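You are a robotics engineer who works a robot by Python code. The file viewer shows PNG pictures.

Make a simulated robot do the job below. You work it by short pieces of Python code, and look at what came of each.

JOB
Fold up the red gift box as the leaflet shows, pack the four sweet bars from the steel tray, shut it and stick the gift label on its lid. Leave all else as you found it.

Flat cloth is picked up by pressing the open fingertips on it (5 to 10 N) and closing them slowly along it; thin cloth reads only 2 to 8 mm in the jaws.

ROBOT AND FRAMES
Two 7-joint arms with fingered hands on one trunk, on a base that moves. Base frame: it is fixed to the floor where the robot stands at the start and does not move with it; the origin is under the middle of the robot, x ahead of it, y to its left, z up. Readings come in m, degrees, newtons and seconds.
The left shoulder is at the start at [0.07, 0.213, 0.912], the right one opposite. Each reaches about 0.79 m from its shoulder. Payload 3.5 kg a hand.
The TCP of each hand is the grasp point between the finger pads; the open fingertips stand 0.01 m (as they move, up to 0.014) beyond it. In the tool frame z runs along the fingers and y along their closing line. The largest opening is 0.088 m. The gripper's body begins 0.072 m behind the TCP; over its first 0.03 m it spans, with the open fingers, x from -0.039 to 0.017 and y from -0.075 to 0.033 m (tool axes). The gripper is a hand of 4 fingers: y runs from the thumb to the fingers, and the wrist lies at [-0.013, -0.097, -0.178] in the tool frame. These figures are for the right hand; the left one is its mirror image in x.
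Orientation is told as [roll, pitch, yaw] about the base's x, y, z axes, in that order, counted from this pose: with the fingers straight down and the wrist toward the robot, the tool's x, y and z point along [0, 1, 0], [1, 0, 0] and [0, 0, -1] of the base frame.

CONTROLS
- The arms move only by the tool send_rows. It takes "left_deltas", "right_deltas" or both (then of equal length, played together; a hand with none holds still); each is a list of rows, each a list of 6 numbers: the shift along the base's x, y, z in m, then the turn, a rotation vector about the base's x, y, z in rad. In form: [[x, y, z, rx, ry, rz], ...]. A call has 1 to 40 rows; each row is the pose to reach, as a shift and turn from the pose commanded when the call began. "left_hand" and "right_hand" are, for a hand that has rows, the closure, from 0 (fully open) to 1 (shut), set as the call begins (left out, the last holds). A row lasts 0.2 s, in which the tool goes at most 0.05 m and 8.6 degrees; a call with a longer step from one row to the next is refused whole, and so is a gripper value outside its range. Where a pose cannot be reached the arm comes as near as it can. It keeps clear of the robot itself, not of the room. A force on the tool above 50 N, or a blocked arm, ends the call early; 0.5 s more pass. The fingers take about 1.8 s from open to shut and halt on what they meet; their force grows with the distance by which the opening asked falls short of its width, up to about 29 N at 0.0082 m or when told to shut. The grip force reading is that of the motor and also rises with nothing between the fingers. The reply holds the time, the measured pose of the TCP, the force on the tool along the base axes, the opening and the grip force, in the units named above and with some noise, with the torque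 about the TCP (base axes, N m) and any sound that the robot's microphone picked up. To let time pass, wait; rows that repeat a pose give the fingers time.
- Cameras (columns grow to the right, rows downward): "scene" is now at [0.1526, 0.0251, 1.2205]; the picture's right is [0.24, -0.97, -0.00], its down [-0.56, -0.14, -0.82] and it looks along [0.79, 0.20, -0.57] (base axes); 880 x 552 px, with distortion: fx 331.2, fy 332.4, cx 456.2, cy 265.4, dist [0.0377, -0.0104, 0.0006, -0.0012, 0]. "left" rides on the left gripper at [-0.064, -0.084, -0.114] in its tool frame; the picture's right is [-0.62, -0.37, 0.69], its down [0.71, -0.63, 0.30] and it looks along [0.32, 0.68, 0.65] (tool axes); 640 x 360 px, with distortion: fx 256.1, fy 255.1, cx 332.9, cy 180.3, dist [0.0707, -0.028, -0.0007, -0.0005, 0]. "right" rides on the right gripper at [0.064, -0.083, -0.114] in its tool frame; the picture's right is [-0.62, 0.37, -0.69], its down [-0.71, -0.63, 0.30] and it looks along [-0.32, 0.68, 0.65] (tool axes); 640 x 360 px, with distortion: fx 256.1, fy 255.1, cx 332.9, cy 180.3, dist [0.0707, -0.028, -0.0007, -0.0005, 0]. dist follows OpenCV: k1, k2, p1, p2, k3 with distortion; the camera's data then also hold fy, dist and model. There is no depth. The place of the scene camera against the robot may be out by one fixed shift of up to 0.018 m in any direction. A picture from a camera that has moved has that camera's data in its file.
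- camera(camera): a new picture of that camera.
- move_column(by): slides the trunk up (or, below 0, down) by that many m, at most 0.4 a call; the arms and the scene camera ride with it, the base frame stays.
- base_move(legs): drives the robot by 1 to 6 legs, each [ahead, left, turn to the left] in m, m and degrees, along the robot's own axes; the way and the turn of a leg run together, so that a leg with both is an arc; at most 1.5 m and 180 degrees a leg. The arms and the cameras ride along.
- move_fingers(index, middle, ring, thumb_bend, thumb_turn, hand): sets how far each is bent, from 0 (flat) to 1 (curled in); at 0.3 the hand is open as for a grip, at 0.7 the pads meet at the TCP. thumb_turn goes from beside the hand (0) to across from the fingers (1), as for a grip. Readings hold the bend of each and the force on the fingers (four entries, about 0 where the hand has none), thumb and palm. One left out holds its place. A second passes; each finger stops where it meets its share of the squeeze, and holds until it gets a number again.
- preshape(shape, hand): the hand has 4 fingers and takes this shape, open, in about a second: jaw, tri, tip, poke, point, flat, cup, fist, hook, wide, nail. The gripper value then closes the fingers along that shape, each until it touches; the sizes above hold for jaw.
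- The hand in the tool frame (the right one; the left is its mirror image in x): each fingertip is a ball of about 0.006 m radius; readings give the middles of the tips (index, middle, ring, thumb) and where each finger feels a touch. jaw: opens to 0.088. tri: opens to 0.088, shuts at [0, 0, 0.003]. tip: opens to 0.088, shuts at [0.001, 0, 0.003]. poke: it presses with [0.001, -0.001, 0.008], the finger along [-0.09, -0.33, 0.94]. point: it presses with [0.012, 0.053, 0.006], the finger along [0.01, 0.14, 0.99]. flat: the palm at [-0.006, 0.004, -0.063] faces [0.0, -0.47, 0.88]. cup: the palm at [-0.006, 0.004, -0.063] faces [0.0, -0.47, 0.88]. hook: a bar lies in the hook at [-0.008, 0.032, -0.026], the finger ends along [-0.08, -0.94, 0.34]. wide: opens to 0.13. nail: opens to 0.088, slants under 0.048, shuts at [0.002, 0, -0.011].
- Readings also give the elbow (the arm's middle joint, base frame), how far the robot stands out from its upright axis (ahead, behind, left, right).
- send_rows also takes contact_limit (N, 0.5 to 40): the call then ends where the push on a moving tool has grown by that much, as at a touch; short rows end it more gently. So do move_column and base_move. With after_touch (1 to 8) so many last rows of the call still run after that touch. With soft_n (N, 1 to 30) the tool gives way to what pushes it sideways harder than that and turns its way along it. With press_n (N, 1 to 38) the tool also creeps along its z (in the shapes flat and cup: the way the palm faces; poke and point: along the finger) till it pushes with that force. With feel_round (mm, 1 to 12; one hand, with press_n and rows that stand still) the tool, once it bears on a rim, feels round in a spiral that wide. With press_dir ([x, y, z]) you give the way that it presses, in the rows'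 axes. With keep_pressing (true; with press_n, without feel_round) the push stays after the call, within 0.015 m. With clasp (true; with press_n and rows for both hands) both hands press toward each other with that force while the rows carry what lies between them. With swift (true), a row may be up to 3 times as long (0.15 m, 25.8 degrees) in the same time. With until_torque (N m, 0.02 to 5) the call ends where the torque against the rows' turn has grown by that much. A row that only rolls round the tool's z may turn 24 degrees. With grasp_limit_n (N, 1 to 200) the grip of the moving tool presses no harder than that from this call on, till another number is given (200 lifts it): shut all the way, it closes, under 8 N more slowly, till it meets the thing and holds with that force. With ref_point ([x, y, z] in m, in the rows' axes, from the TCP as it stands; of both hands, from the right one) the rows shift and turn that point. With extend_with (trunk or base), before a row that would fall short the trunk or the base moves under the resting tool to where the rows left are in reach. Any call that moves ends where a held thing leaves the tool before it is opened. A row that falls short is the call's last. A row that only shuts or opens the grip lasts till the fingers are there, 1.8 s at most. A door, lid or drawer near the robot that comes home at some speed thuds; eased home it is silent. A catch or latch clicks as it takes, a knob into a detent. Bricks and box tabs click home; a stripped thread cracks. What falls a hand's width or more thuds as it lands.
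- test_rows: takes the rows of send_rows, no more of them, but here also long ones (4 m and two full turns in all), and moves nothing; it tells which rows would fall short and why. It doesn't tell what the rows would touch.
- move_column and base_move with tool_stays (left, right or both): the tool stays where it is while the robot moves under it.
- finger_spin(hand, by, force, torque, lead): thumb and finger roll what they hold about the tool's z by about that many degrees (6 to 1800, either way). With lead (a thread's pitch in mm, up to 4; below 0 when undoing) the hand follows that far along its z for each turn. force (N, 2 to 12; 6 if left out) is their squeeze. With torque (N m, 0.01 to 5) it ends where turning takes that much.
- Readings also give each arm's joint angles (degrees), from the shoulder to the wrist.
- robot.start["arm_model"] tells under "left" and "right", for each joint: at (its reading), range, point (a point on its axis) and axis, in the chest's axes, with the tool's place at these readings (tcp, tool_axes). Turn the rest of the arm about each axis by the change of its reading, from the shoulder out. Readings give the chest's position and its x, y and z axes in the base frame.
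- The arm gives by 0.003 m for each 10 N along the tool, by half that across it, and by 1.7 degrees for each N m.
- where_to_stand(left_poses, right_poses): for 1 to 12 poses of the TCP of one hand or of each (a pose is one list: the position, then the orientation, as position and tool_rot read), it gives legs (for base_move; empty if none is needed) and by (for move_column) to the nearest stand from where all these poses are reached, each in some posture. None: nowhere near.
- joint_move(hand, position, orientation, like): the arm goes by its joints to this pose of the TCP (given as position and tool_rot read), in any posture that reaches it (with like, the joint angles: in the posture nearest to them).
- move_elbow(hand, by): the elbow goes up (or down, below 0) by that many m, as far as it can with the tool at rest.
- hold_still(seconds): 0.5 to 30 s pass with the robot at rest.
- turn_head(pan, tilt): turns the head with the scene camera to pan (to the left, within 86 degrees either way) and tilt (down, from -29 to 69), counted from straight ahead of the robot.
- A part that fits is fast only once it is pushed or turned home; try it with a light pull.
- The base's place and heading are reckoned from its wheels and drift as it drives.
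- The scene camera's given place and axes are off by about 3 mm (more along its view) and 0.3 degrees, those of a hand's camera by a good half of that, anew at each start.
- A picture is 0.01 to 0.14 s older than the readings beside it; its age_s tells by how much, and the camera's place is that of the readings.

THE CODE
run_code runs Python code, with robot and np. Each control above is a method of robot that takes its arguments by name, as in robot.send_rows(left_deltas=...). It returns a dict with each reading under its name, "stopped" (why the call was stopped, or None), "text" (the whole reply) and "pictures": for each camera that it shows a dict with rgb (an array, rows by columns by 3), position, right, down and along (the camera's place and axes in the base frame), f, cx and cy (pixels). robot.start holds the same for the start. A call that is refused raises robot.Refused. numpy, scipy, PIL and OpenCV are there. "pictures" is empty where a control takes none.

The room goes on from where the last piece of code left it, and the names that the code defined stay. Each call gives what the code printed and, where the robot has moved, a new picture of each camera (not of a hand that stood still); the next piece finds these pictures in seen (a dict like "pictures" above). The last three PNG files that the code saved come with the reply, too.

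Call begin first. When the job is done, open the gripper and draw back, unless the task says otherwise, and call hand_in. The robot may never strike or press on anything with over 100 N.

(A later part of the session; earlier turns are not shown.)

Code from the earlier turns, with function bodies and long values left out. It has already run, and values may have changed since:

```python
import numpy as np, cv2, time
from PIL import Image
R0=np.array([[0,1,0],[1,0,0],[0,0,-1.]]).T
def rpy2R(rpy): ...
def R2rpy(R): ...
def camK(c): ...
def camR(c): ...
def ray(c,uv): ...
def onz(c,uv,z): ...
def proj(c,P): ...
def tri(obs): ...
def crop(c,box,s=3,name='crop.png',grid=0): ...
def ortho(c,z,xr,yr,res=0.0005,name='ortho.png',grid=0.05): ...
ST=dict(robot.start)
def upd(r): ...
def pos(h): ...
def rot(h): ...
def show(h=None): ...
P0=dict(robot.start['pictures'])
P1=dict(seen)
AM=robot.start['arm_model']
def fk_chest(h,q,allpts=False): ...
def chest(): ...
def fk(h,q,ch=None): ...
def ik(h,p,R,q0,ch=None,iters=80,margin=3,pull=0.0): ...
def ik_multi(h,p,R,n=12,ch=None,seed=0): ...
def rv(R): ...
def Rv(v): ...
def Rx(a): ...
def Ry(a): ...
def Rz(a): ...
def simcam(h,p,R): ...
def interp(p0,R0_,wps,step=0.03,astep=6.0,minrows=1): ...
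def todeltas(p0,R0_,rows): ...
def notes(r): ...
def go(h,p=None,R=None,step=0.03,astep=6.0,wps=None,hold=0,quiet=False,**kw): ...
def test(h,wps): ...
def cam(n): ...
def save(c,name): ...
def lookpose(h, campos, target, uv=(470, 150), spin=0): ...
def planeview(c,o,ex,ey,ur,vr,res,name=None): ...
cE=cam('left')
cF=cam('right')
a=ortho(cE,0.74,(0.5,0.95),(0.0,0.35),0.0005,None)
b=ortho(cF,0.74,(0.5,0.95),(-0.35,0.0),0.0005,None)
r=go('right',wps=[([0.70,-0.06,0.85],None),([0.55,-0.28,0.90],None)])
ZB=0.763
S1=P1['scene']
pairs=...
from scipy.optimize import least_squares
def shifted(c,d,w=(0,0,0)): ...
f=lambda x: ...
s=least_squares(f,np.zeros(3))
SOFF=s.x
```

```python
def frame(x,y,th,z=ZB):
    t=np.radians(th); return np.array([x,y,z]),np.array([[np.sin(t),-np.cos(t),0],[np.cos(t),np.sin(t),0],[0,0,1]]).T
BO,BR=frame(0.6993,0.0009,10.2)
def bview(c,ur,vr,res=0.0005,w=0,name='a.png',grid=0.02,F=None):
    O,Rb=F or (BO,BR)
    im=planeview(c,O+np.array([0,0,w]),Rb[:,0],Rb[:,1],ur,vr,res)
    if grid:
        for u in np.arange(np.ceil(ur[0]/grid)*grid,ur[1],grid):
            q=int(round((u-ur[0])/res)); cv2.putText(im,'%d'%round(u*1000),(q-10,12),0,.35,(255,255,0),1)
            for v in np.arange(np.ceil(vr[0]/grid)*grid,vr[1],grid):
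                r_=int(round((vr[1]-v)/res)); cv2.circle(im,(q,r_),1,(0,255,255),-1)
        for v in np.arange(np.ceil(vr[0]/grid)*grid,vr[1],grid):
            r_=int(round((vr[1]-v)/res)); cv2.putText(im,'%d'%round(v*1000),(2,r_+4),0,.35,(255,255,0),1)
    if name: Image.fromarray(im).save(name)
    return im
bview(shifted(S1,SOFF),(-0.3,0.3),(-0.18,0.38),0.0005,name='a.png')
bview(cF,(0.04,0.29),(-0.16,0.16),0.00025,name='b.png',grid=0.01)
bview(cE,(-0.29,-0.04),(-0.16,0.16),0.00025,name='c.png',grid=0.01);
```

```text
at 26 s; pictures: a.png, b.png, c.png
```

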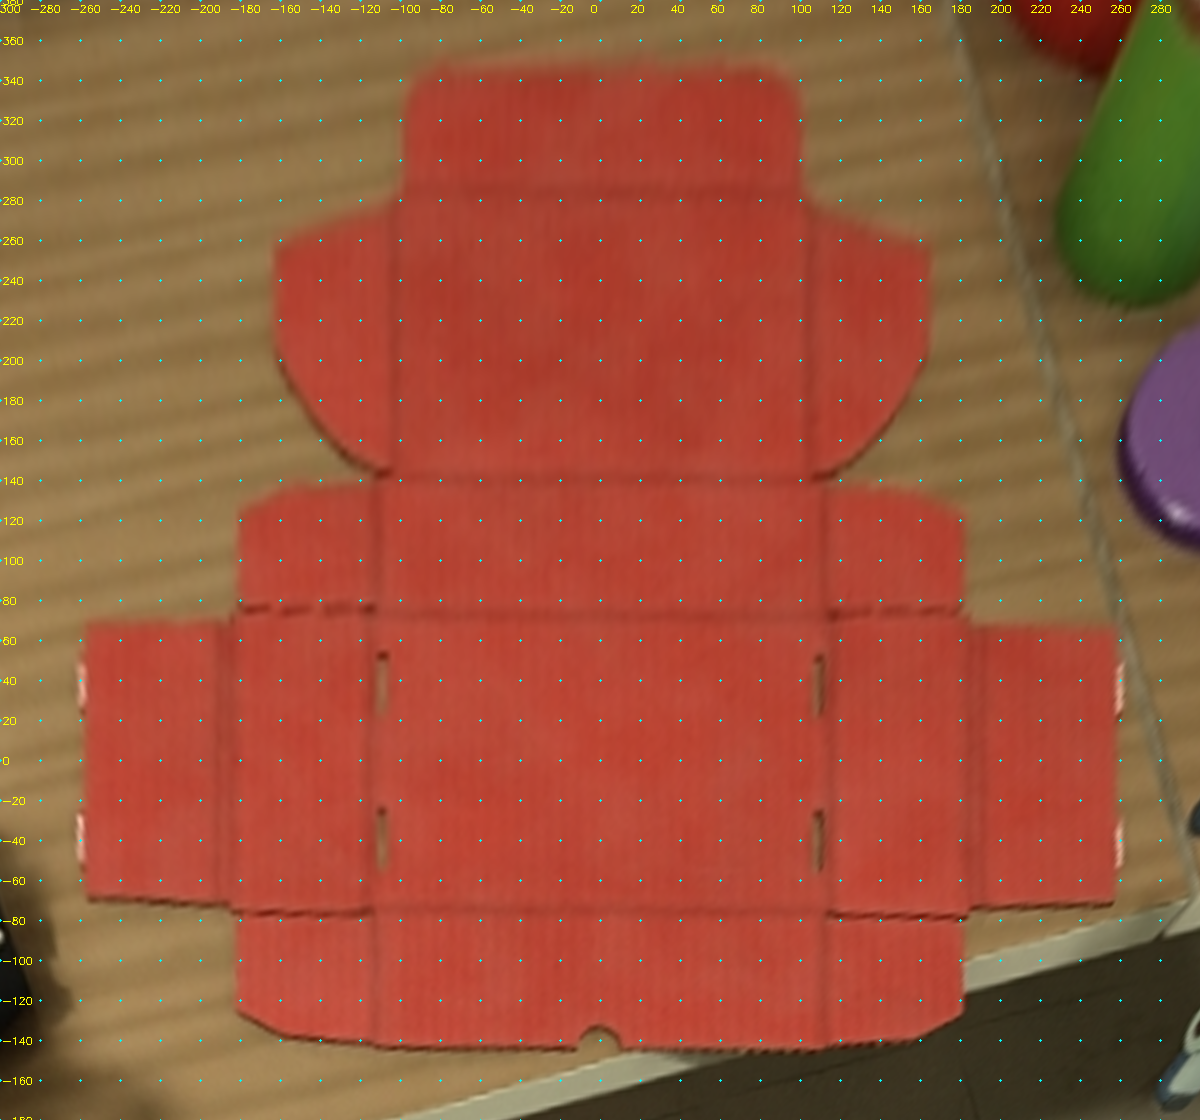

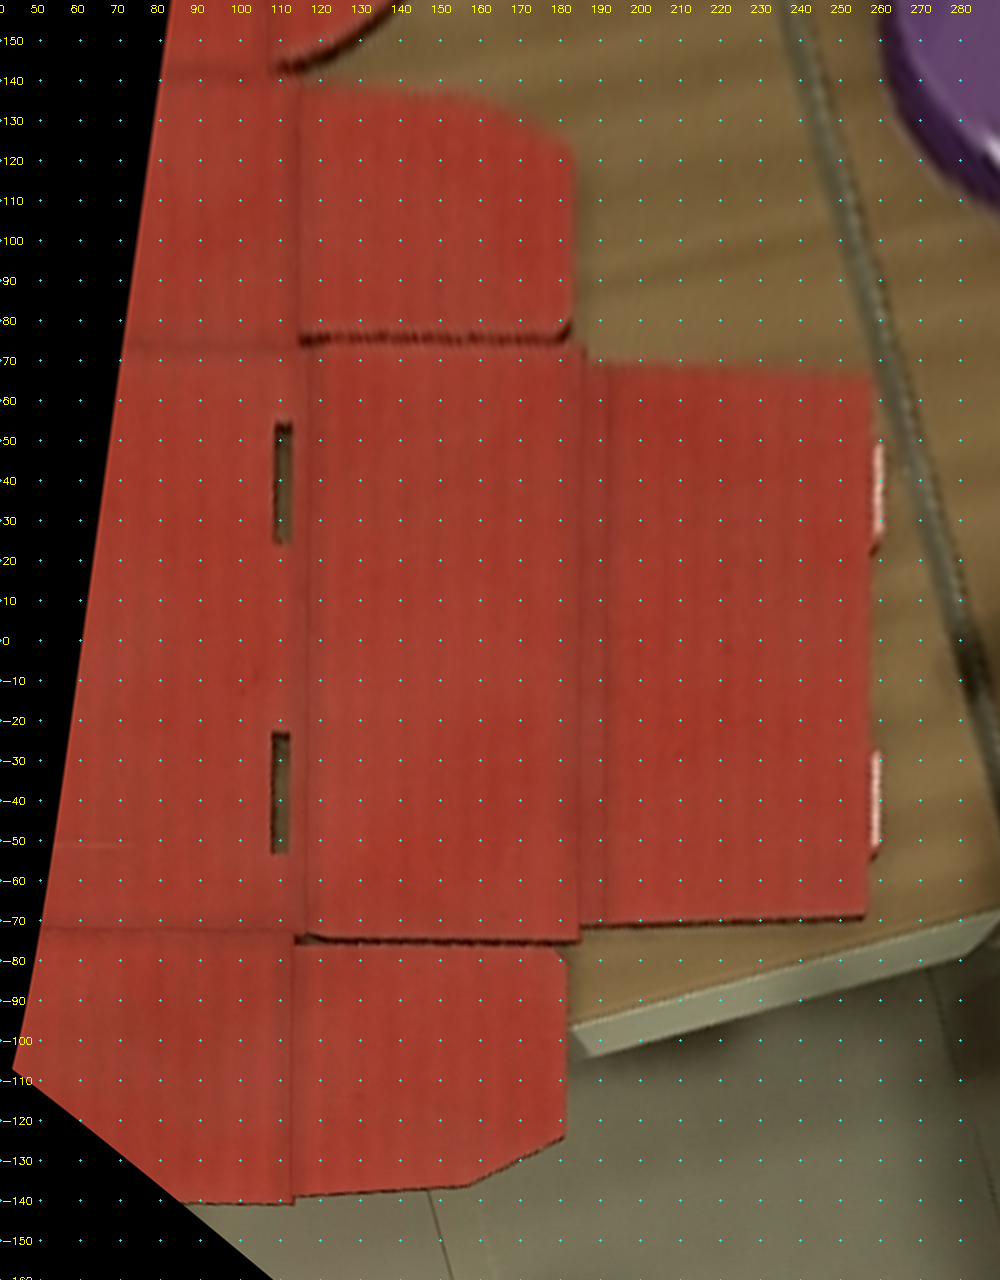

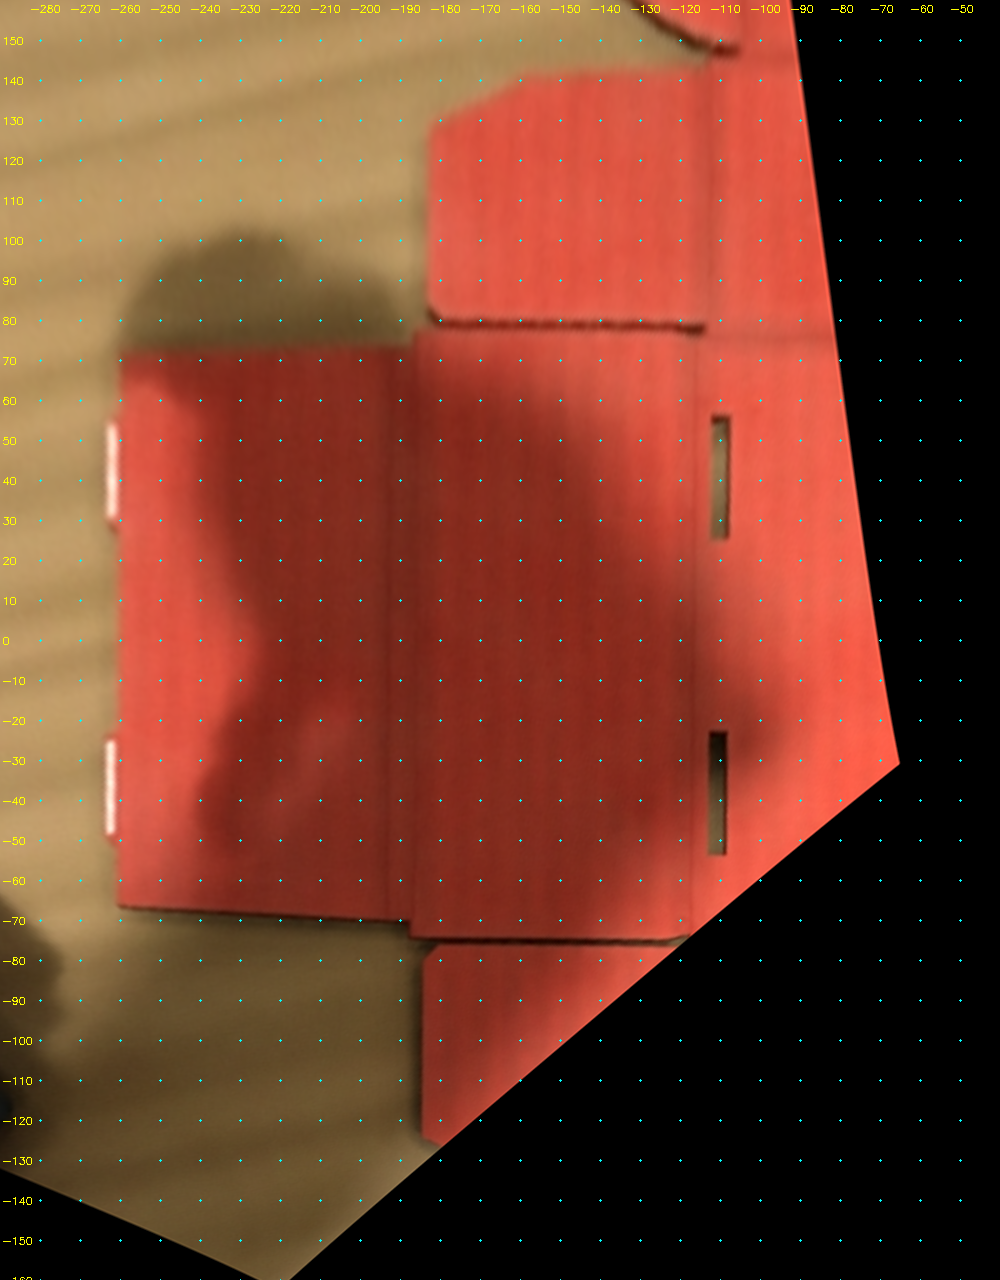

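```python
import itertools
def best(h,p,R,ch,n=5):
    s=ik_multi(h,p,R,n,ch)
    return (round(s[0][0]) if s else -1)
t0=time.time()
for d in (0.42,0.50):
  for dz in (0.0,0.12,0.24,0.34):
    ch=(np.array([0.004,0,0.912+dz]),np.eye(3))
    poses=[((d,0,0.77),Rz(0)@R0),((d,0,0.77),Rz(45)@R0),((d,0,0.77),Rz(90)@R0),((d,-0.12,0.85),Rz(90)@R0),((d,-0.12,0.85),Rz(-90)@R0),
      ((d,-0.26,0.77),Rz(90)@Ry(-45)@R0),((d+0.23,-0.16,0.77),Rz(90)@Ry(-45)@R0),((d+0.23,-0.16,0.77),Rz(-90)@Ry(45)@R0),((d+0.1,-0.1,0.95),Rz(90)@Ry(-45)@R0),
      ((d-0.14,-0.05,0.76),Ry(-70)@R0),((d+0.33,0,0.77),Ry(20)@R0),((d,-0.1,0.79),Rz(-90)@Ry(30)@R0),((d,0.1,0.79),Rz(90)@Ry(-30)@R0)]
    print(d,dz,[best('right',p,R,ch) for p,R in poses])
print(time.time()-t0)
```

```text
0.42 0.0 [21, 20, 28, 12, 7, 42, -1, 26, 43, -1, -1, 21, 35]
0.42 0.12 [17, 22, 33, 27, 10, 41, -1, 27, 38, -1, -1, 28, 41]
0.42 0.24 [12, 33, 47, 33, 6, 29, -1, -1, 56, -1, -1, 28, 40]
0.42 0.34 [39, 44, 33, 45, 3, -1, -1, -1, 52, -1, -1, 26, 32]
0.5 0.0 [23, 37, 33, 25, -1, 35, -1, -1, 40, 3, -1, 29, 42]
0.5 0.12 [18, 35, 30, 38, 6, 31, -1, -1, 45, 3, -1, 29, 45]
0.5 0.24 [12, 46, 40, 43, 3, -1, -1, -1, 42, -1, -1, 27, 32]
0.5 0.34 [36, 38, 28, 47, 4, -1, -1, -1, -1, 3, -1, 27, 15]
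8.927324533462524
at 26 s; pictures: none, as the robot has not moved
```

```python
r=go('left',[0.47,0.25,0.93],rpy2R([0,0,-10]))
r=upd(robot.move_column(by=0.10)); print(notes(r))
r=upd(robot.turn_head(pan=0,tilt=69)); save(cam('scene'),'a.png')
r=upd(robot.turn_head(pan=-40,tilt=60)); save(cam('scene'),'b.png')
r=upd(robot.turn_head(pan=0,tilt=45)); show()
```

```text
[]
left [0.4672 0.2494 1.028 ] [0.0, 0.2, -10.2] F [-0.4, -1.2, -0.4] w 0.0877 J [164.2, 47.8, 46.7, 110.6, 63.3, -21.1, -39.5] ff [0.2, 0.1, 0.0, 0.0, 0.0, 0.0]
right [ 0.5503 -0.281   0.999 ] [-0.3, 0.0, 10.1] F [0.2, 0.1, -0.3] w 0.0 J [163.3, 25.9, 10.2, 97.4, 20.3, -28.5, -32.8] ff [0.0, 0.0, 0.0, 0.0, 0.0, 0.1]
at 34 s; pictures: scene, right, left, a.png, b.png
```

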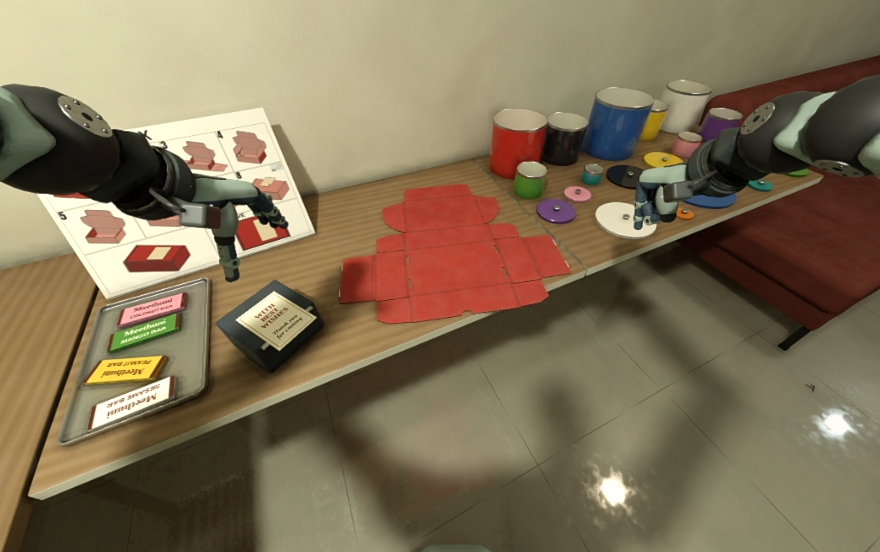

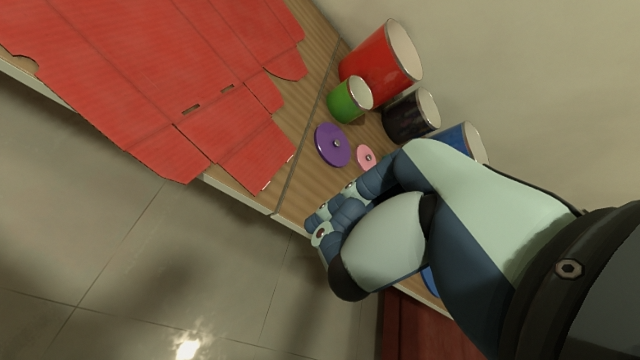

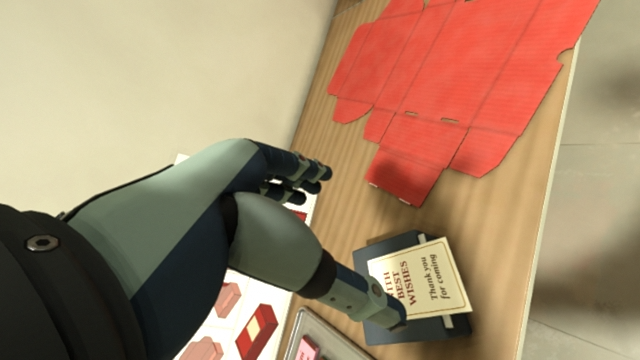

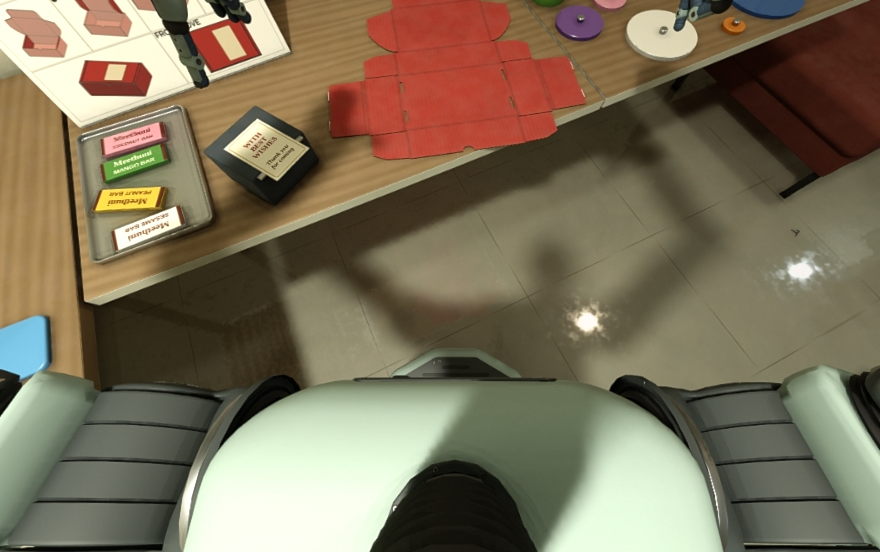

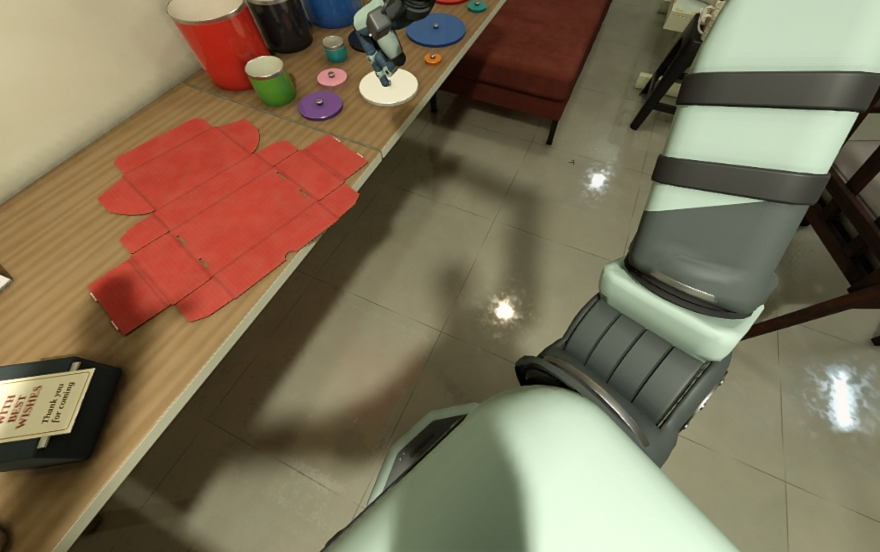

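```python
r=upd(robot.base_move(legs=[[0.24,-0.082,0],[0,0,10.3]])); print(notes(r), ST['robot x, y, heading'],ST['stands out'])
r=upd(robot.turn_head(pan=0,tilt=55)); show()
def scam(): return shifted(cam('scene'),Rz(ST['robot x, y, heading'][2])@SOFF)
S2=scam(); print(S2['position'])
bview(S2,(-0.3,0.3),(-0.18,0.38),0.0005,name='a.png');
```

```text
[] [0.2344, -0.0816, 10.6] [0.588, 0.265, 0.495, 0.404]
left [0.6483 0.249  1.0284] [0.0, 0.1, 0.6] F [0.2, 0.4, 0.2] w 0.0877 J [164.2, 47.8, 46.7, 110.6, 63.3, -21.1, -39.5] ff [0.1, 0.0, 0.0, 0.0, 0.0, 0.1]
right [ 0.8278 -0.2578  0.9991] [-0.2, 0.1, 20.8] F [0.0, -1.0, 0.3] w 0.0 J [163.3, 25.9, 10.2, 97.4, 20.3, -28.5, -32.8] ff [0.0, 0.0, 0.1, 0.1, 0.1, 0.0]
[ 0.3711 -0.0603  1.2958]
at 38 s; pictures: scene, right, left, a.png
```

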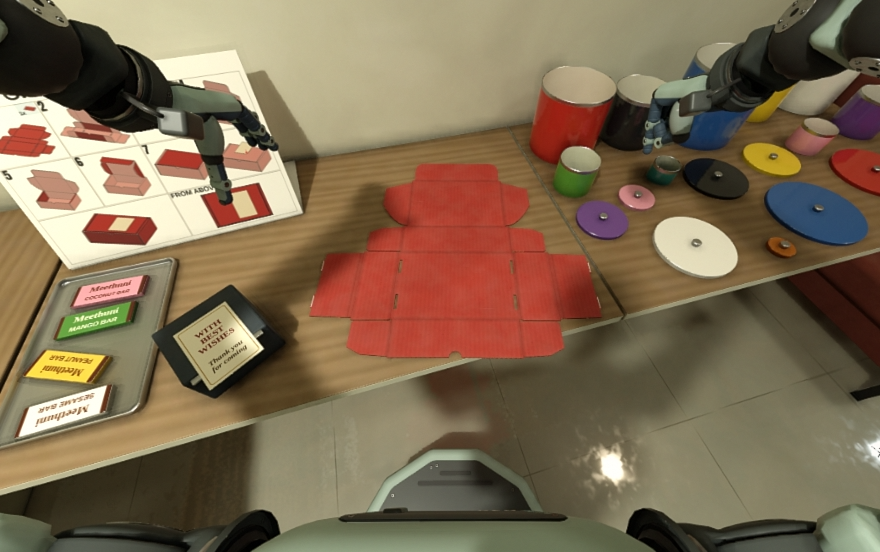

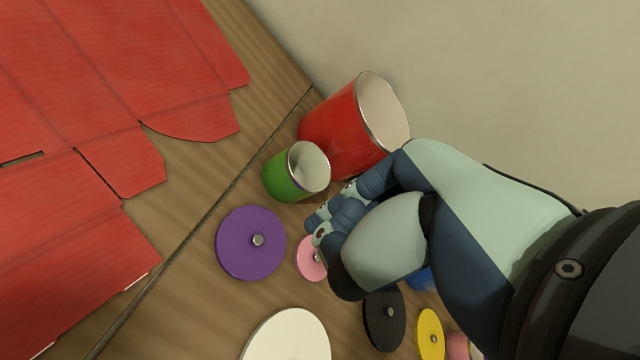

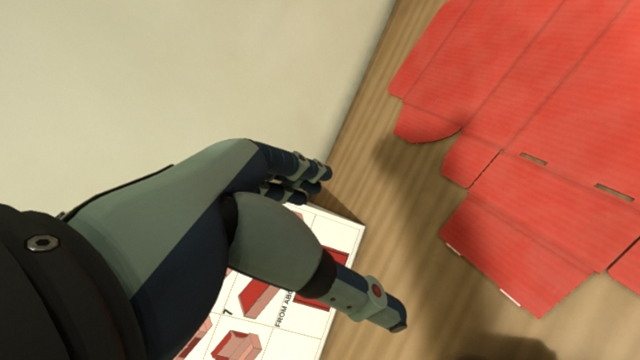

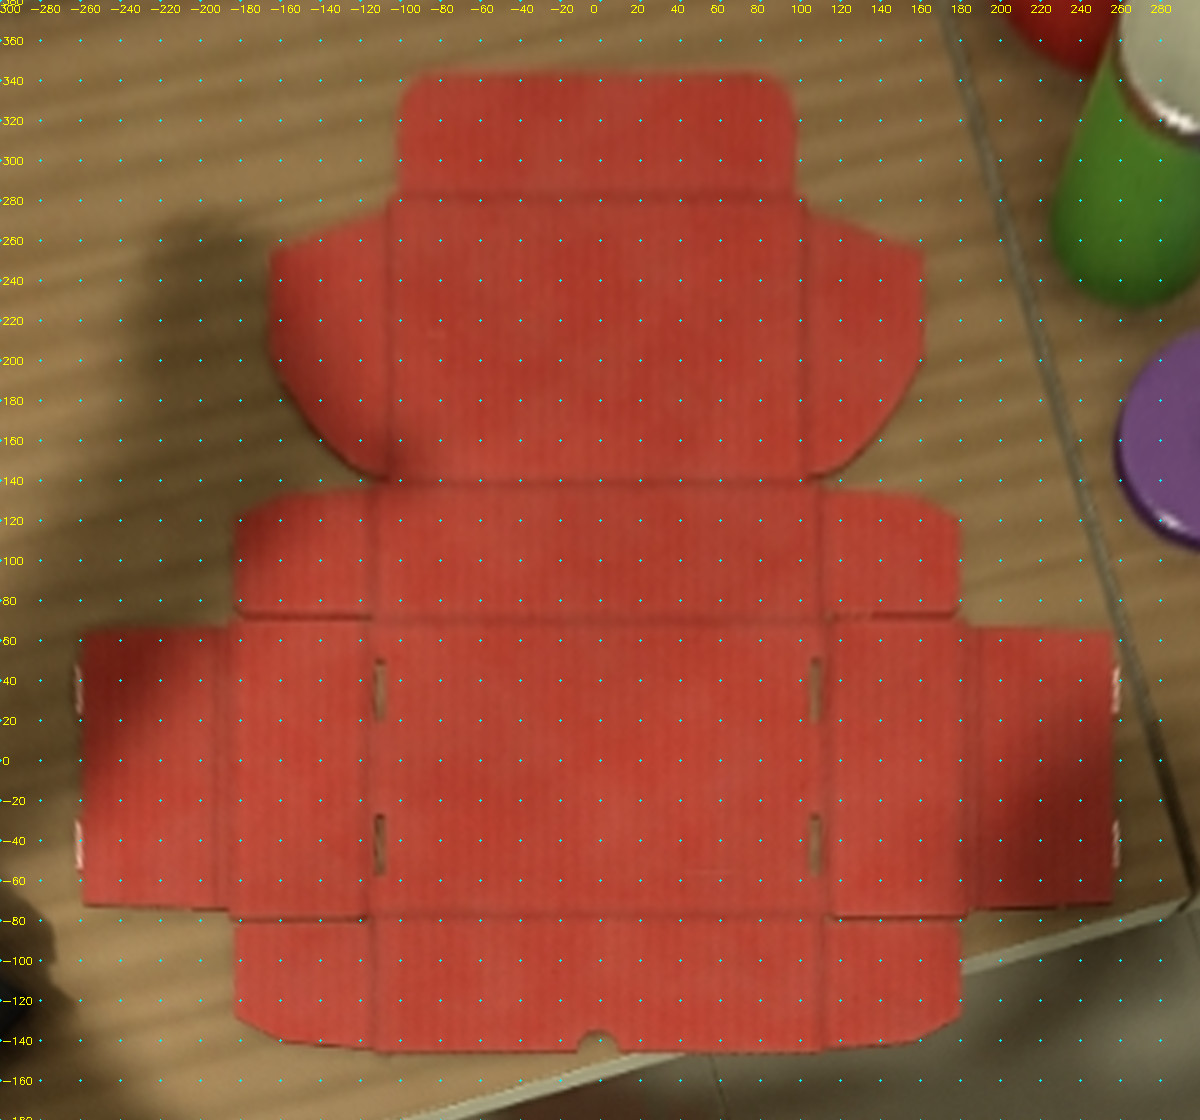

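```python
HD=10.5
R=Rz(HD)@Ry(-35)@Rx(90)@R0
p=np.array([0.53,-0.02,1.11])
print([(round(a),np.round(b)) for a,b in ik_multi('right',p,R,8)])
test('right',[(np.array([0.65,-0.15,1.05]),Rz(HD)@Ry(-15)@Rx(45)@R0),(p,R)])
```

```text
[]
right hand would fall short: row 6, 7, 8, 9, 10 (row 6: joint 4 at its end (1 is at the shoulder); short by 0.023 m and 6.0 degrees; the last pose is in reach with the trunk moved by -0.15 m; with extend_with the robot looks for a place from which the rows are in reach)
right fingertips at the last pose, as now bent (base frame): [[0.528, -0.017, 1.112], [0.538, -0.059, 1.102], [0.545, -0.063, 1.089], [0.53, -0.055, 1.113]]
at 38 s; pictures: scene
```

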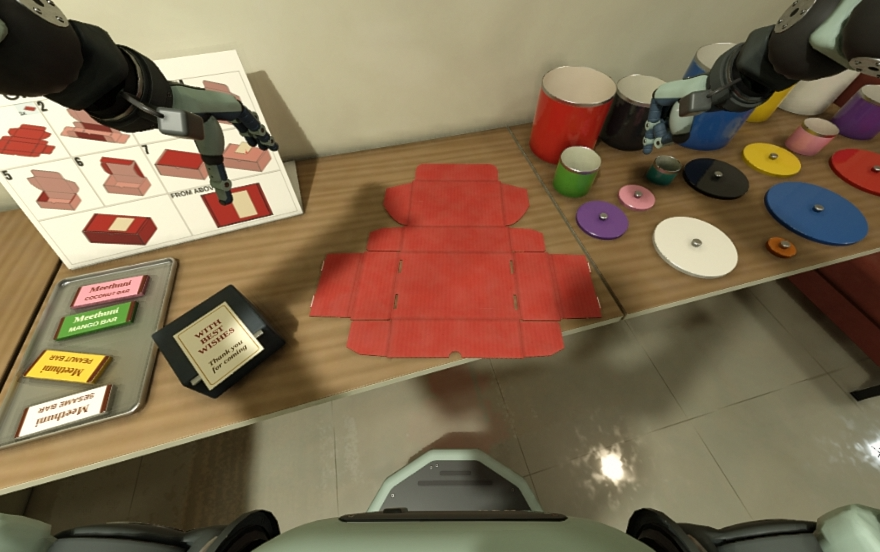

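```python
cpos=S2['position']
res=[]
for dist in (0.2,0.24):
  for tilt in (10,30,50):
    for pan in (0,25):
      w=Rz(HD+pan)@Ry(tilt)@np.array([1,0,0.]); p=cpos+dist*w
      for sp in (-30,0,30,60):
        x=-w; z0=Rz(HD+pan)@np.array([0,1,0.]); z=Rv(x*np.radians(sp))@z0; y=np.cross(z,x); R=np.array([x,y,z]).T
        q,e=ik('right',p,R,ST['right_joint angles'])
        rg=np.array(AM['right']['range'])
        if e<1e-3: res.append((dist,tilt,pan,sp,round(np.min(np.minimum(q-rg[:,0],rg[:,1]-q))),np.round(q),p,R))
for x in res: print(x[:6])
```

```text
(0.2, 10, 0, -30, 3, array([105.,  34.,  75., 133., -81.,  17., -92.]))
(0.2, 10, 0, 0, 16, array([140.,  52.,  56., 128., -50.,   7., -49.]))
(0.2, 10, 0, 30, 22, array([148.,  53.,  67., 112., -20., -26., -30.]))
(0.2, 10, 0, 60, 20, array([150.,  39.,  77.,  88.,   2., -61., -32.]))
(0.2, 10, 25, -30, 5, array([104.,  16.,  77., 115., -79.,  10., -67.]))
(0.2, 10, 25, 0, 22, array([126.,  29.,  65., 108., -62.,  -5., -37.]))
(0.2, 10, 25, 30, 39, array([131.,  29.,  75.,  91., -41., -38., -23.]))
(0.2, 10, 25, 60, 35, array([135.,  17.,  87.,  68., -17., -75., -27.]))
(0.2, 30, 0, 30, 17, array([149.,  59.,  59., 127., -19., -18., -20.]))
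(0.2, 30, 0, 60, 24, array([146.,  45.,  70., 103., -10., -54., -14.]))
(0.2, 30, 25, -30, 4, array([ 96.,  20.,  74., 139., -80.,  22., -83.]))
(0.2, 30, 25, 0, 16, array([127.,  36.,  58., 128., -56.,   4., -36.]))
(0.2, 30, 25, 30, 36, array([131.,  35.,  68., 108., -39., -31., -16.]))
(0.2, 30, 25, 60, 42, array([128.,  23.,  86.,  84., -17., -69., -16.]))
(0.2, 50, 0, 60, 24, array([142.,  51.,  66., 120., -16., -46.,  -1.]))
(0.2, 50, 25, 30, 19, array([133.,  43.,  61., 125., -35., -25.,  -8.]))
(0.2, 50, 25, 60, 42, array([121.,  30.,  85., 102., -18., -62.,  -5.]))
(0.24, 10, 0, -30, 3, array([105.,  33.,  72., 124., -81.,  14., -83.]))
(0.24, 10, 0, 0, 24, array([135.,  48.,  56., 120., -52.,   3., -48.]))
(0.24, 10, 0, 30, 26, array([144.,  49.,  65., 105., -25., -29., -32.]))
(0.24, 10, 0, 60, 22, array([148.,  35.,  71.,  82.,  -5., -64., -32.]))
(0.24, 10, 25, -30, 3, array([104.,  13.,  74., 104., -81.,   9., -60.]))
(0.24, 10, 25, 0, 22, array([121.,  24.,  68.,  99., -62.,  -9., -35.]))
(0.24, 10, 25, 30, 40, array([127.,  23.,  75.,  81., -44., -42., -22.]))
(0.24, 10, 25, 60, 33, array([132.,  10.,  86.,  57., -20., -79., -27.]))
(0.24, 30, 0, 0, 3, array([134.,  54.,  47., 141., -52.,  15., -50.]))
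(0.24, 30, 0, 30, 22, array([147.,  55.,  52., 122., -26., -20., -24.]))
(0.24, 30, 0, 60, 27, array([143.,  42.,  66.,  99., -12., -56., -18.]))
(0.24, 30, 25, -30, 4, array([ 95.,  19.,  71., 131., -80.,  18., -76.]))
(0.24, 30, 25, 0, 23, array([121.,  32.,  59., 121., -58.,   1., -37.]))
(0.24, 30, 25, 30, 41, array([128.,  30.,  64., 102., -43., -33., -17.]))
(0.24, 30, 25, 60, 41, array([126.,  18.,  81.,  78., -23., -71., -16.]))
(0.24, 50, 0, 30, 3, array([147.,  62.,  47., 141., -21., -11., -16.]))
(0.24, 50, 0, 60, 26, array([139.,  50.,  62., 118., -16., -46.,  -8.]))
(0.24, 50, 25, 30, 22, array([130.,  38.,  56., 122., -40., -26., -13.]))
(0.24, 50, 25, 60, 45, array([120.,  27.,  77.,  99., -23., -62.,  -7.]))
at 38 s; pictures: none, as the robot has not moved
```

```python
x=[x for x in res if x[:4]==(0.2,30,25,30)][0]; p,R=x[6],x[7]
print(p,R2rpy(R))
r=go('right',p,R); show('right')
r=upd(robot.turn_head(pan=15,tilt=28))
SH={}
def snap(name):
    c=scam(); SH[name]=(c,pos('right'),rot('right'),np.array(ST['right_fingertips']),list(ST['right_bend']))
    print(name,ST['right_fingertips'],ST['right_bend'],ST['right_gripper_width'])
def hview(name,res=0.0004):
    c,p,R,tips,b=SH[name]
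    im=planeview(c,p,R[:,1],-R[:,2],(-0.12,0.10),(-0.03,0.17),res)
    for y in np.arange(-0.1,0.1,0.02):
        for z in np.arange(-0.16,0.03,0.02): cv2.circle(im,(int((y+0.12)/res),int((0.17+z)/res)),1,(255,0,0) if abs(y)+abs(z)>1e-4 else (0,0,255),-1)
    for t in tips: cv2.circle(im,(int((t[1]+0.12)/res),int((0.17+t[2])/res)),int(0.006/res),(255,255,0),1)
    cv2.putText(im,name,(5,20),0,.7,(0,0,255),2)
    return im
snap('poke')
for sh in ('jaw','point','wide','nail'):
    upd(robot.preshape(shape=sh,hand='right')); upd(robot.hold_still(seconds=0.6)); snap(sh)
go('right',hold=3,right_hand=0.55); snap('nail55')
Image.fromarray(np.vstack([np.hstack([hview(n) for n in ('poke','jaw','point')]),np.hstack([hview(n) for n in ('wide','nail','nail55')])])).save('a.png')
```

```text
[0.5121 0.0403 1.1958] [ 49.1066 -48.5904  84.6066]
right [0.5122 0.043  1.1962] [49.5, -48.8, 84.3] F [-0.5, 0.7, -0.1] w 0.0 J [127.1, 36.9, 74.6, 109.2, -32.3, -31.8, -18.5] ff [0.0, 0.0, 0.0, 0.1, 0.1, 0.0]
poke [[0.0021, 0.0005, 0.0034], [-0.0069, -0.003, -0.04], [-0.0211, -0.0061, -0.0463], [0.0055, -0.0031, -0.0346]] [0.71, 0.93, 0.95, 1.0, 1.0] 0.0
jaw [[0.0045, 0.0484, 0.003], [-0.0101, 0.0497, 0.0028], [-0.0227, 0.05, 0.0003], [0.0006, -0.0497, 0.0006]] [0.31, 0.3, 0.3, 0.33, 0.97] 0.0871
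point [[0.0126, 0.0532, -0.0002], [-0.0078, -0.0062, -0.0481], [-0.0208, -0.0073, -0.0528], [0.016, 0.0265, -0.0214]] [0.29, 1.0, 1.0, 0.98, 0.87] 0.0
wide [[0.0049, 0.0707, -0.0122], [-0.0088, 0.0715, -0.011], [-0.0223, 0.072, -0.0152], [-0.0007, -0.0703, -0.0128]] [0.13, 0.15, 0.12, 0.0, 1.0] 0.1294
nail [[-0.0007, 0.0505, 0.0022], [-0.0073, -0.0027, -0.0392], [-0.0212, -0.0059, -0.0465], [0.0011, -0.0495, 0.0009]] [0.3, 0.93, 0.95, 0.34, 0.97] 0.083
nail55 [[0.0013, 0.0264, -0.0101], [-0.0073, -0.0029, -0.0401], [-0.0216, -0.006, -0.0471], [0.0005, -0.0262, -0.0124]] [0.59, 0.93, 0.95, 0.39, 1.0] 0.0402
at 52 s; pictures: scene, right, a.png
```

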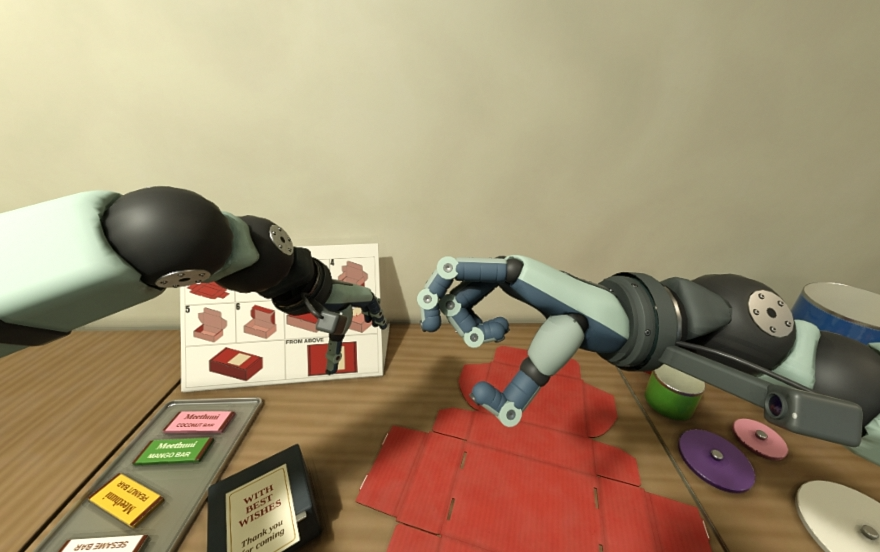

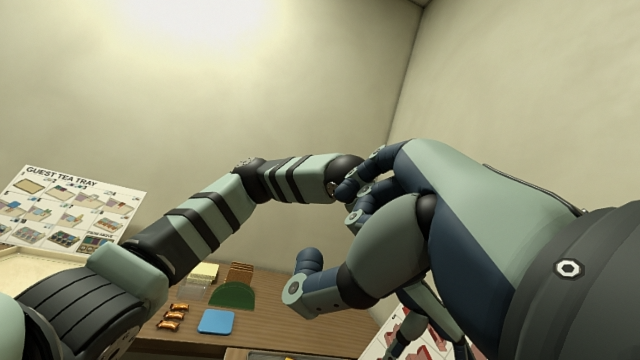

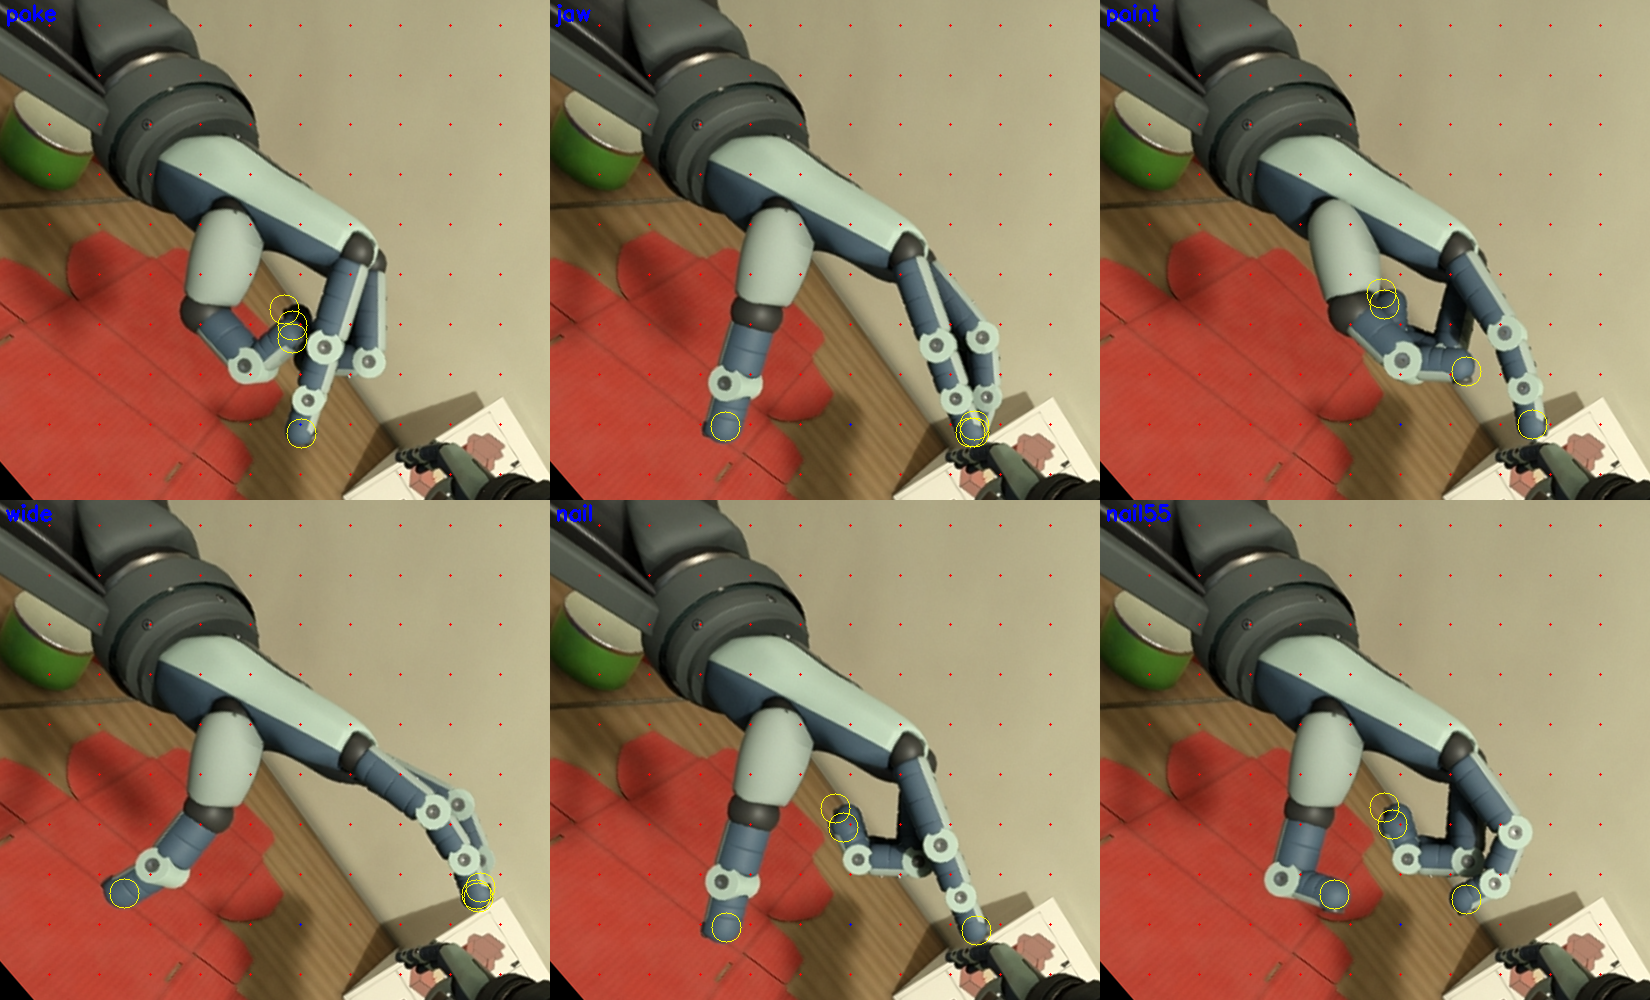

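```python
lib4=r'''
def _m(P,sx=1,sy=1): return [(sx*a,sy*b) for a,b in P]
_wall=[(-113,73.5),(113,73.5),(113,142.5),(-113,142.5)]
_ear=[(113,76.5),(179,77),(183,80),(183,126),(158,137.5),(113,140.5)]
_side=[(116.5,-73.5),(186,-75),(186,75),(116.5,73.5)]
_rim=[(186,-71),(192.5,-71),(192.5,71),(186,71)]
_inn=[(192.5,-71),(259,-68),(259,68),(192.5,71)]
_wing=[(104,145),(120,147),(135,158),(150,178),(163,200),(164,256),(104,277)]
# name: parent, hinge point, outward direction, polygon
PAN={'base':(None,None,None,[(-116.5,-73.5),(116.5,-73.5),(116.5,73.5),(-116.5,73.5)]),
 'F':('base',(0,-73.5),(0,-1),_m(_wall,1,-1)),'B':('base',(0,73.5),(0,1),_wall),
 'FR':('F',(113,0),(1,0),_m(_ear,1,-1)),'FL':('F',(-113,0),(-1,0),_m(_ear,-1,-1)),
 'BR':('B',(113,0),(1,0),_ear),'BL':('B',(-113,0),(-1,0),_m(_ear,-1,1)),
 'SR':('base',(116.5,0),(1,0),_side),'SL':('base',(-116.5,0),(-1,0),_m(_side,-1)),
 'RR':('SR',(186,0),(1,0),_rim),'RL':('SL',(-186,0),(-1,0),_m(_rim,-1)),
 'IR':('RR',(192.5,0),(1,0),_inn),'IL':('RL',(-192.5,0),(-1,0),_m(_inn,-1)),
 'lid':('B',(0,142.5),(0,1),[(-104,142.5),(104,142.5),(104,285),(-104,285)]),
 'WR':('lid',(104,0),(1,0),_wing),'WL':('lid',(-104,0),(-1,0),_m(_wing,-1)),
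 'T':('lid',(0,285),(0,1),[(-100,285),(100,285),(100,330),(96,341),(85,347),(-85,347),(-96,341),(-100,330)])}
ANG={k:0. for k in PAN if k!='base'}
def panT(name,ang):
    par,hp,d,_=PAN[name]
    if par is None: return np.eye(3),np.zeros(3)
    Rp,tp=panT(par,ang); hp=np.array([hp[0],hp[1],0])/1000.; ax=np.cross([d[0],d[1],0],[0,0,1.])
    R=Rv(ax*np.radians(ang.get(name,0))); t=hp-R@hp
    return Rp@R,Rp@t+tp
def A(**kw):
    a=dict(ANG); a.update(kw); return a
def pp(name,u,v,off=0,ang=None):
    # point of a panel (flat coords in mm; off>0 = inner/top side) -> box frame, m
    R,t=panT(name,ang or ANG); return R@(np.array([u,v,off])/1000.)+t
def W(p,F=None):
    O,Rb=F or (BO,BR); return O+np.array(p,float)@Rb.T
def toB(P): return (np.array(P,float)-BO)@BR
def TH(): return float(np.degrees(np.arctan2(BR[1,1],BR[0,1])))
def poly(name,ang):
    R,t=panT(name,ang); P=np.array([(a,b,0) for a,b in PAN[name][3]])/1000.; return P@R.T+t
def overlay(c,ang=None,box=None,s=2,name='a.png',F=None,only=None,pts=None,grid=0):
    ang=ang or ANG; h,w=c['rgb'].shape[:2]; box=box or (0,0,w,h)
    o=crop(c,box,s,None,grid)
    for k in (only if only is not None else PAN):
        P=poly(k,ang); P=np.vstack([P,P[:1]])
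        Q=np.vstack([np.linspace(P[i],P[i+1],8) for i in range(len(P)-1)]); Qw=W(Q,F)
        cc=(Qw-c['position'])@camR(c); ok=(cc[:,2]>0.02)&((cc[:,0]**2+cc[:,1]**2)<3.2*cc[:,2]**2)
        uv=(proj(c,Qw)-box[:2]+0.5)*s-0.5
        for i in range(len(uv)-1):
            if ok[i] and ok[i+1]: cv2.line(o,tuple((uv[i]*16).astype(int)),tuple((uv[i+1]*16).astype(int)),(0,255,255),1,cv2.LINE_AA,4)
    for P in (pts if pts is not None else []):
        uv=(proj(c,P)-box[:2]+0.5)*s-0.5; cv2.circle(o,tuple(uv.astype(int)),4,(255,255,0),1)
    if name: Image.fromarray(o).save(name)
    return o
def ORI(yaw=0,pitch=0,roll=0): return Rz(TH()+yaw)@Ry(pitch)@Rx(roll)@R0
def tipw(h,i=0): return pos(h)+rot(h)@np.array(ST[h+'_fingertips'][i])
def at(h,pb,R,i=0,off=None):
    off=np.array(ST[h+'_fingertips'][i]) if off is None else np.array(off)
    return (W(pb)-R@off,R)
def margin(h,wps,q=None):
    rg=np.array(AM[h]['range']); q=np.array(ST[h+'_joint angles']) if q is None else q; out=[]
    for p,R in interp(pos(h),rot(h),wps,0.04,10):
        q,e=ik(h,p,R,q); out.append(round(float(np.min(np.minimum(q-rg[:,0],rg[:,1]-q)))) if e<1e-3 else -1)
    return out,np.round(q)
def redmask(c):
    im=c['rgb'].astype(float); r,g,b=im[...,0],im[...,1],im[...,2]
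    return ((r>1.75*g)&(r>1.7*b)&(r>25))
'''
open('lib4.py','w').write(lib4); exec(lib4)
upd(robot.preshape(shape='point',hand='right'))
upd(robot.preshape(shape='poke',hand='left'))
r=go('right',W([0.22,-0.10,0.2]),ORI(35,-35)); show('right')
r=upd(robot.turn_head(pan=0,tilt=55))
BO,BR=frame(*W([-0.0015,-0.0025,0])[:2],10.4)
S=scam(); overlay(S,box=(280,140,640,380),s=3);
```

```text
right ['right hand out of reach, approached as far as the arm can: row 11 (row 11: joint 4 at its end (1 is at the shoulder); short by 0.018 m and 4.0 degrees)']
right [ 0.6067 -0.1632  1.025 ] [13.1, -35.5, 56.3] F [-0.2, -0.9, -0.2] w 0.081 J [156.5, 94.2, 62.8, 144.3, 37.8, -18.5, -54.1] ff [0.0, 0.0, 0.0, 0.0, 0.0, 0.0]
at 60 s; pictures: scene, right, left, a.png
```

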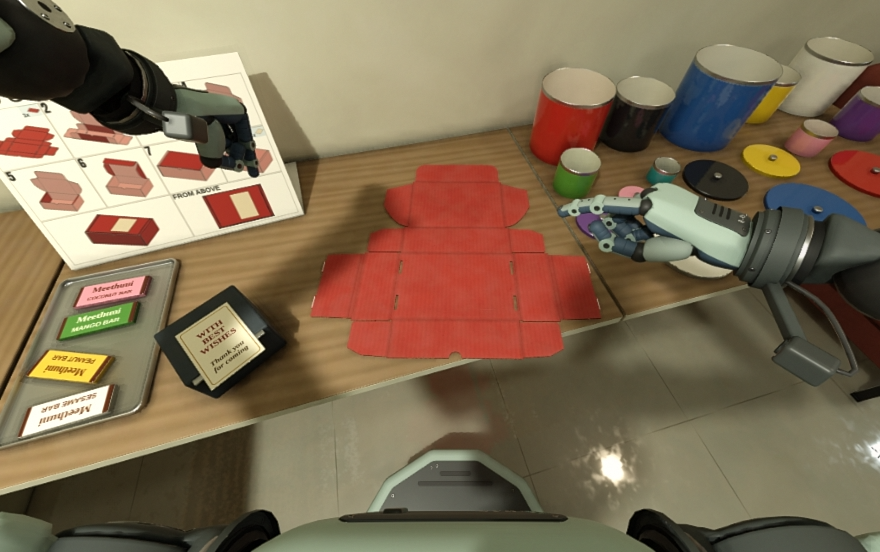

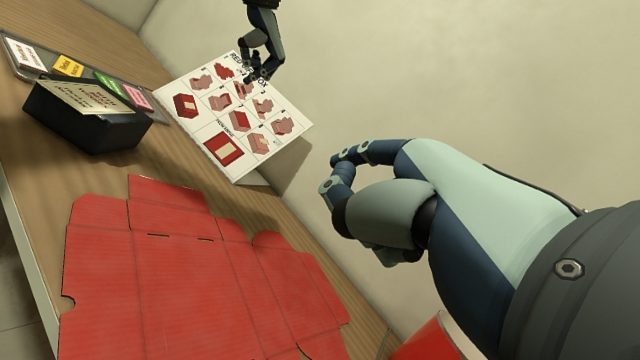

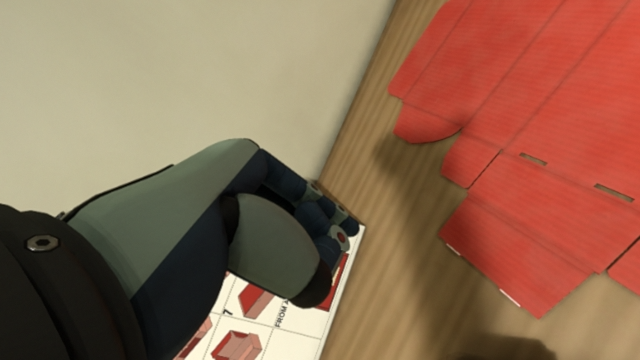

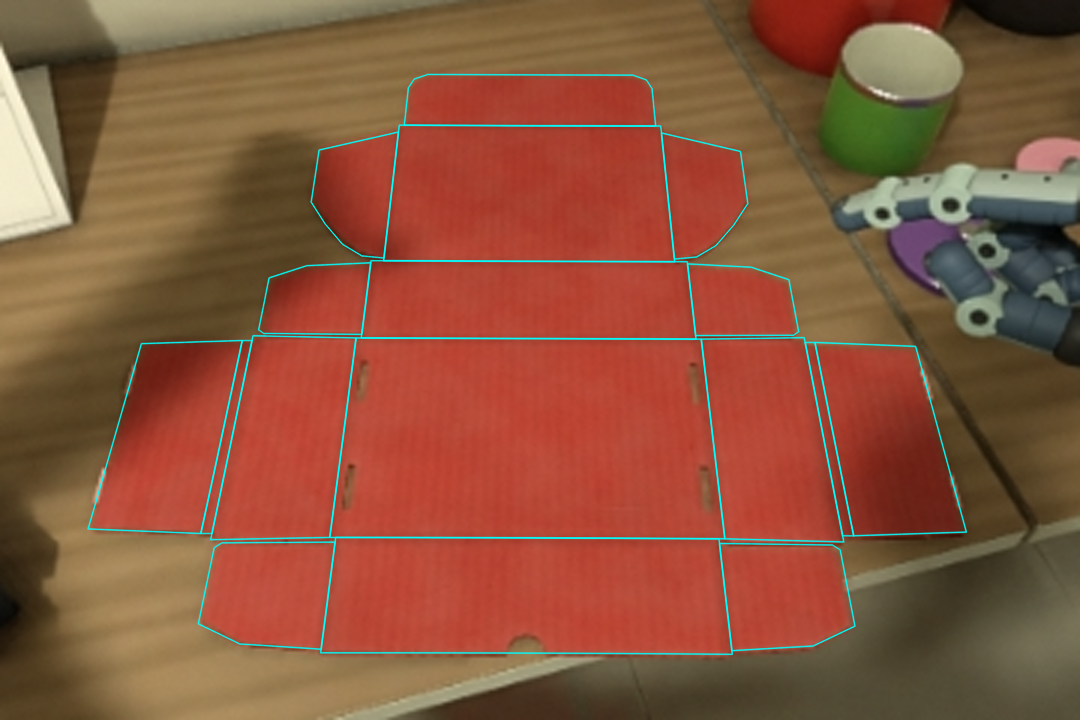

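```python
def pathmargin(h,poses,dz=0,q0=None,db=(0,0)):
    cp,cR=chest(); ch=(cp+np.array([0,0,dz])+cR@np.array([db[0],db[1],0]),cR); rg=np.array(AM[h]['range'])
    q=np.array(ST[h+'_joint angles']) if q0 is None else q0; m=99
    for p,R in poses:
        q,e=ik(h,p,R,q,ch,margin=8)
        if e>1e-3: return -1,q
        m=min(m,np.min(np.minimum(q-rg[:,0],rg[:,1]-q)))
    return round(m),q
def arcF(a,r=0.058,off=-0.007,u=0.08): return pp('F',u*1000,-73.5-r*1000,off*1000,A(F=a))
qn=np.array([110,30,40,100,20,0,-30.])
for dz in (0,0.1,0.18):
  for pitch in (-30,-45,-55):
    print(dz,pitch,[(yaw,pathmargin('right',[at('right',arcF(a),ORI(yaw,pitch)) for a in (-15,30,80,125)],dz,qn)[0]) for yaw in (0,15,30,45,60)])
```

```text
0 -30 [(0, -1), (15, -1), (30, -1), (45, -1), (60, -1)]
0 -45 [(0, -1), (15, -1), (30, -1), (45, -1), (60, 11)]
0 -55 [(0, -1), (15, -1), (30, -1), (45, 8), (60, 18)]
0.1 -30 [(0, -1), (15, -1), (30, -1), (45, 9), (60, 18)]
0.1 -45 [(0, -1), (15, -1), (30, 8), (45, 8), (60, 17)]
0.1 -55 [(0, -1), (15, -1), (30, 8), (45, 8), (60, 8)]
0.18 -30 [(0, -1), (15, -1), (30, 8), (45, 13), (60, 27)]
0.18 -45 [(0, -1), (15, 8), (30, 8), (45, 8), (60, 9)]
0.18 -55 [(0, -1), (15, 8), (30, 8), (45, 8), (60, 8)]
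at 60 s; pictures: none, as the robot has not moved
```

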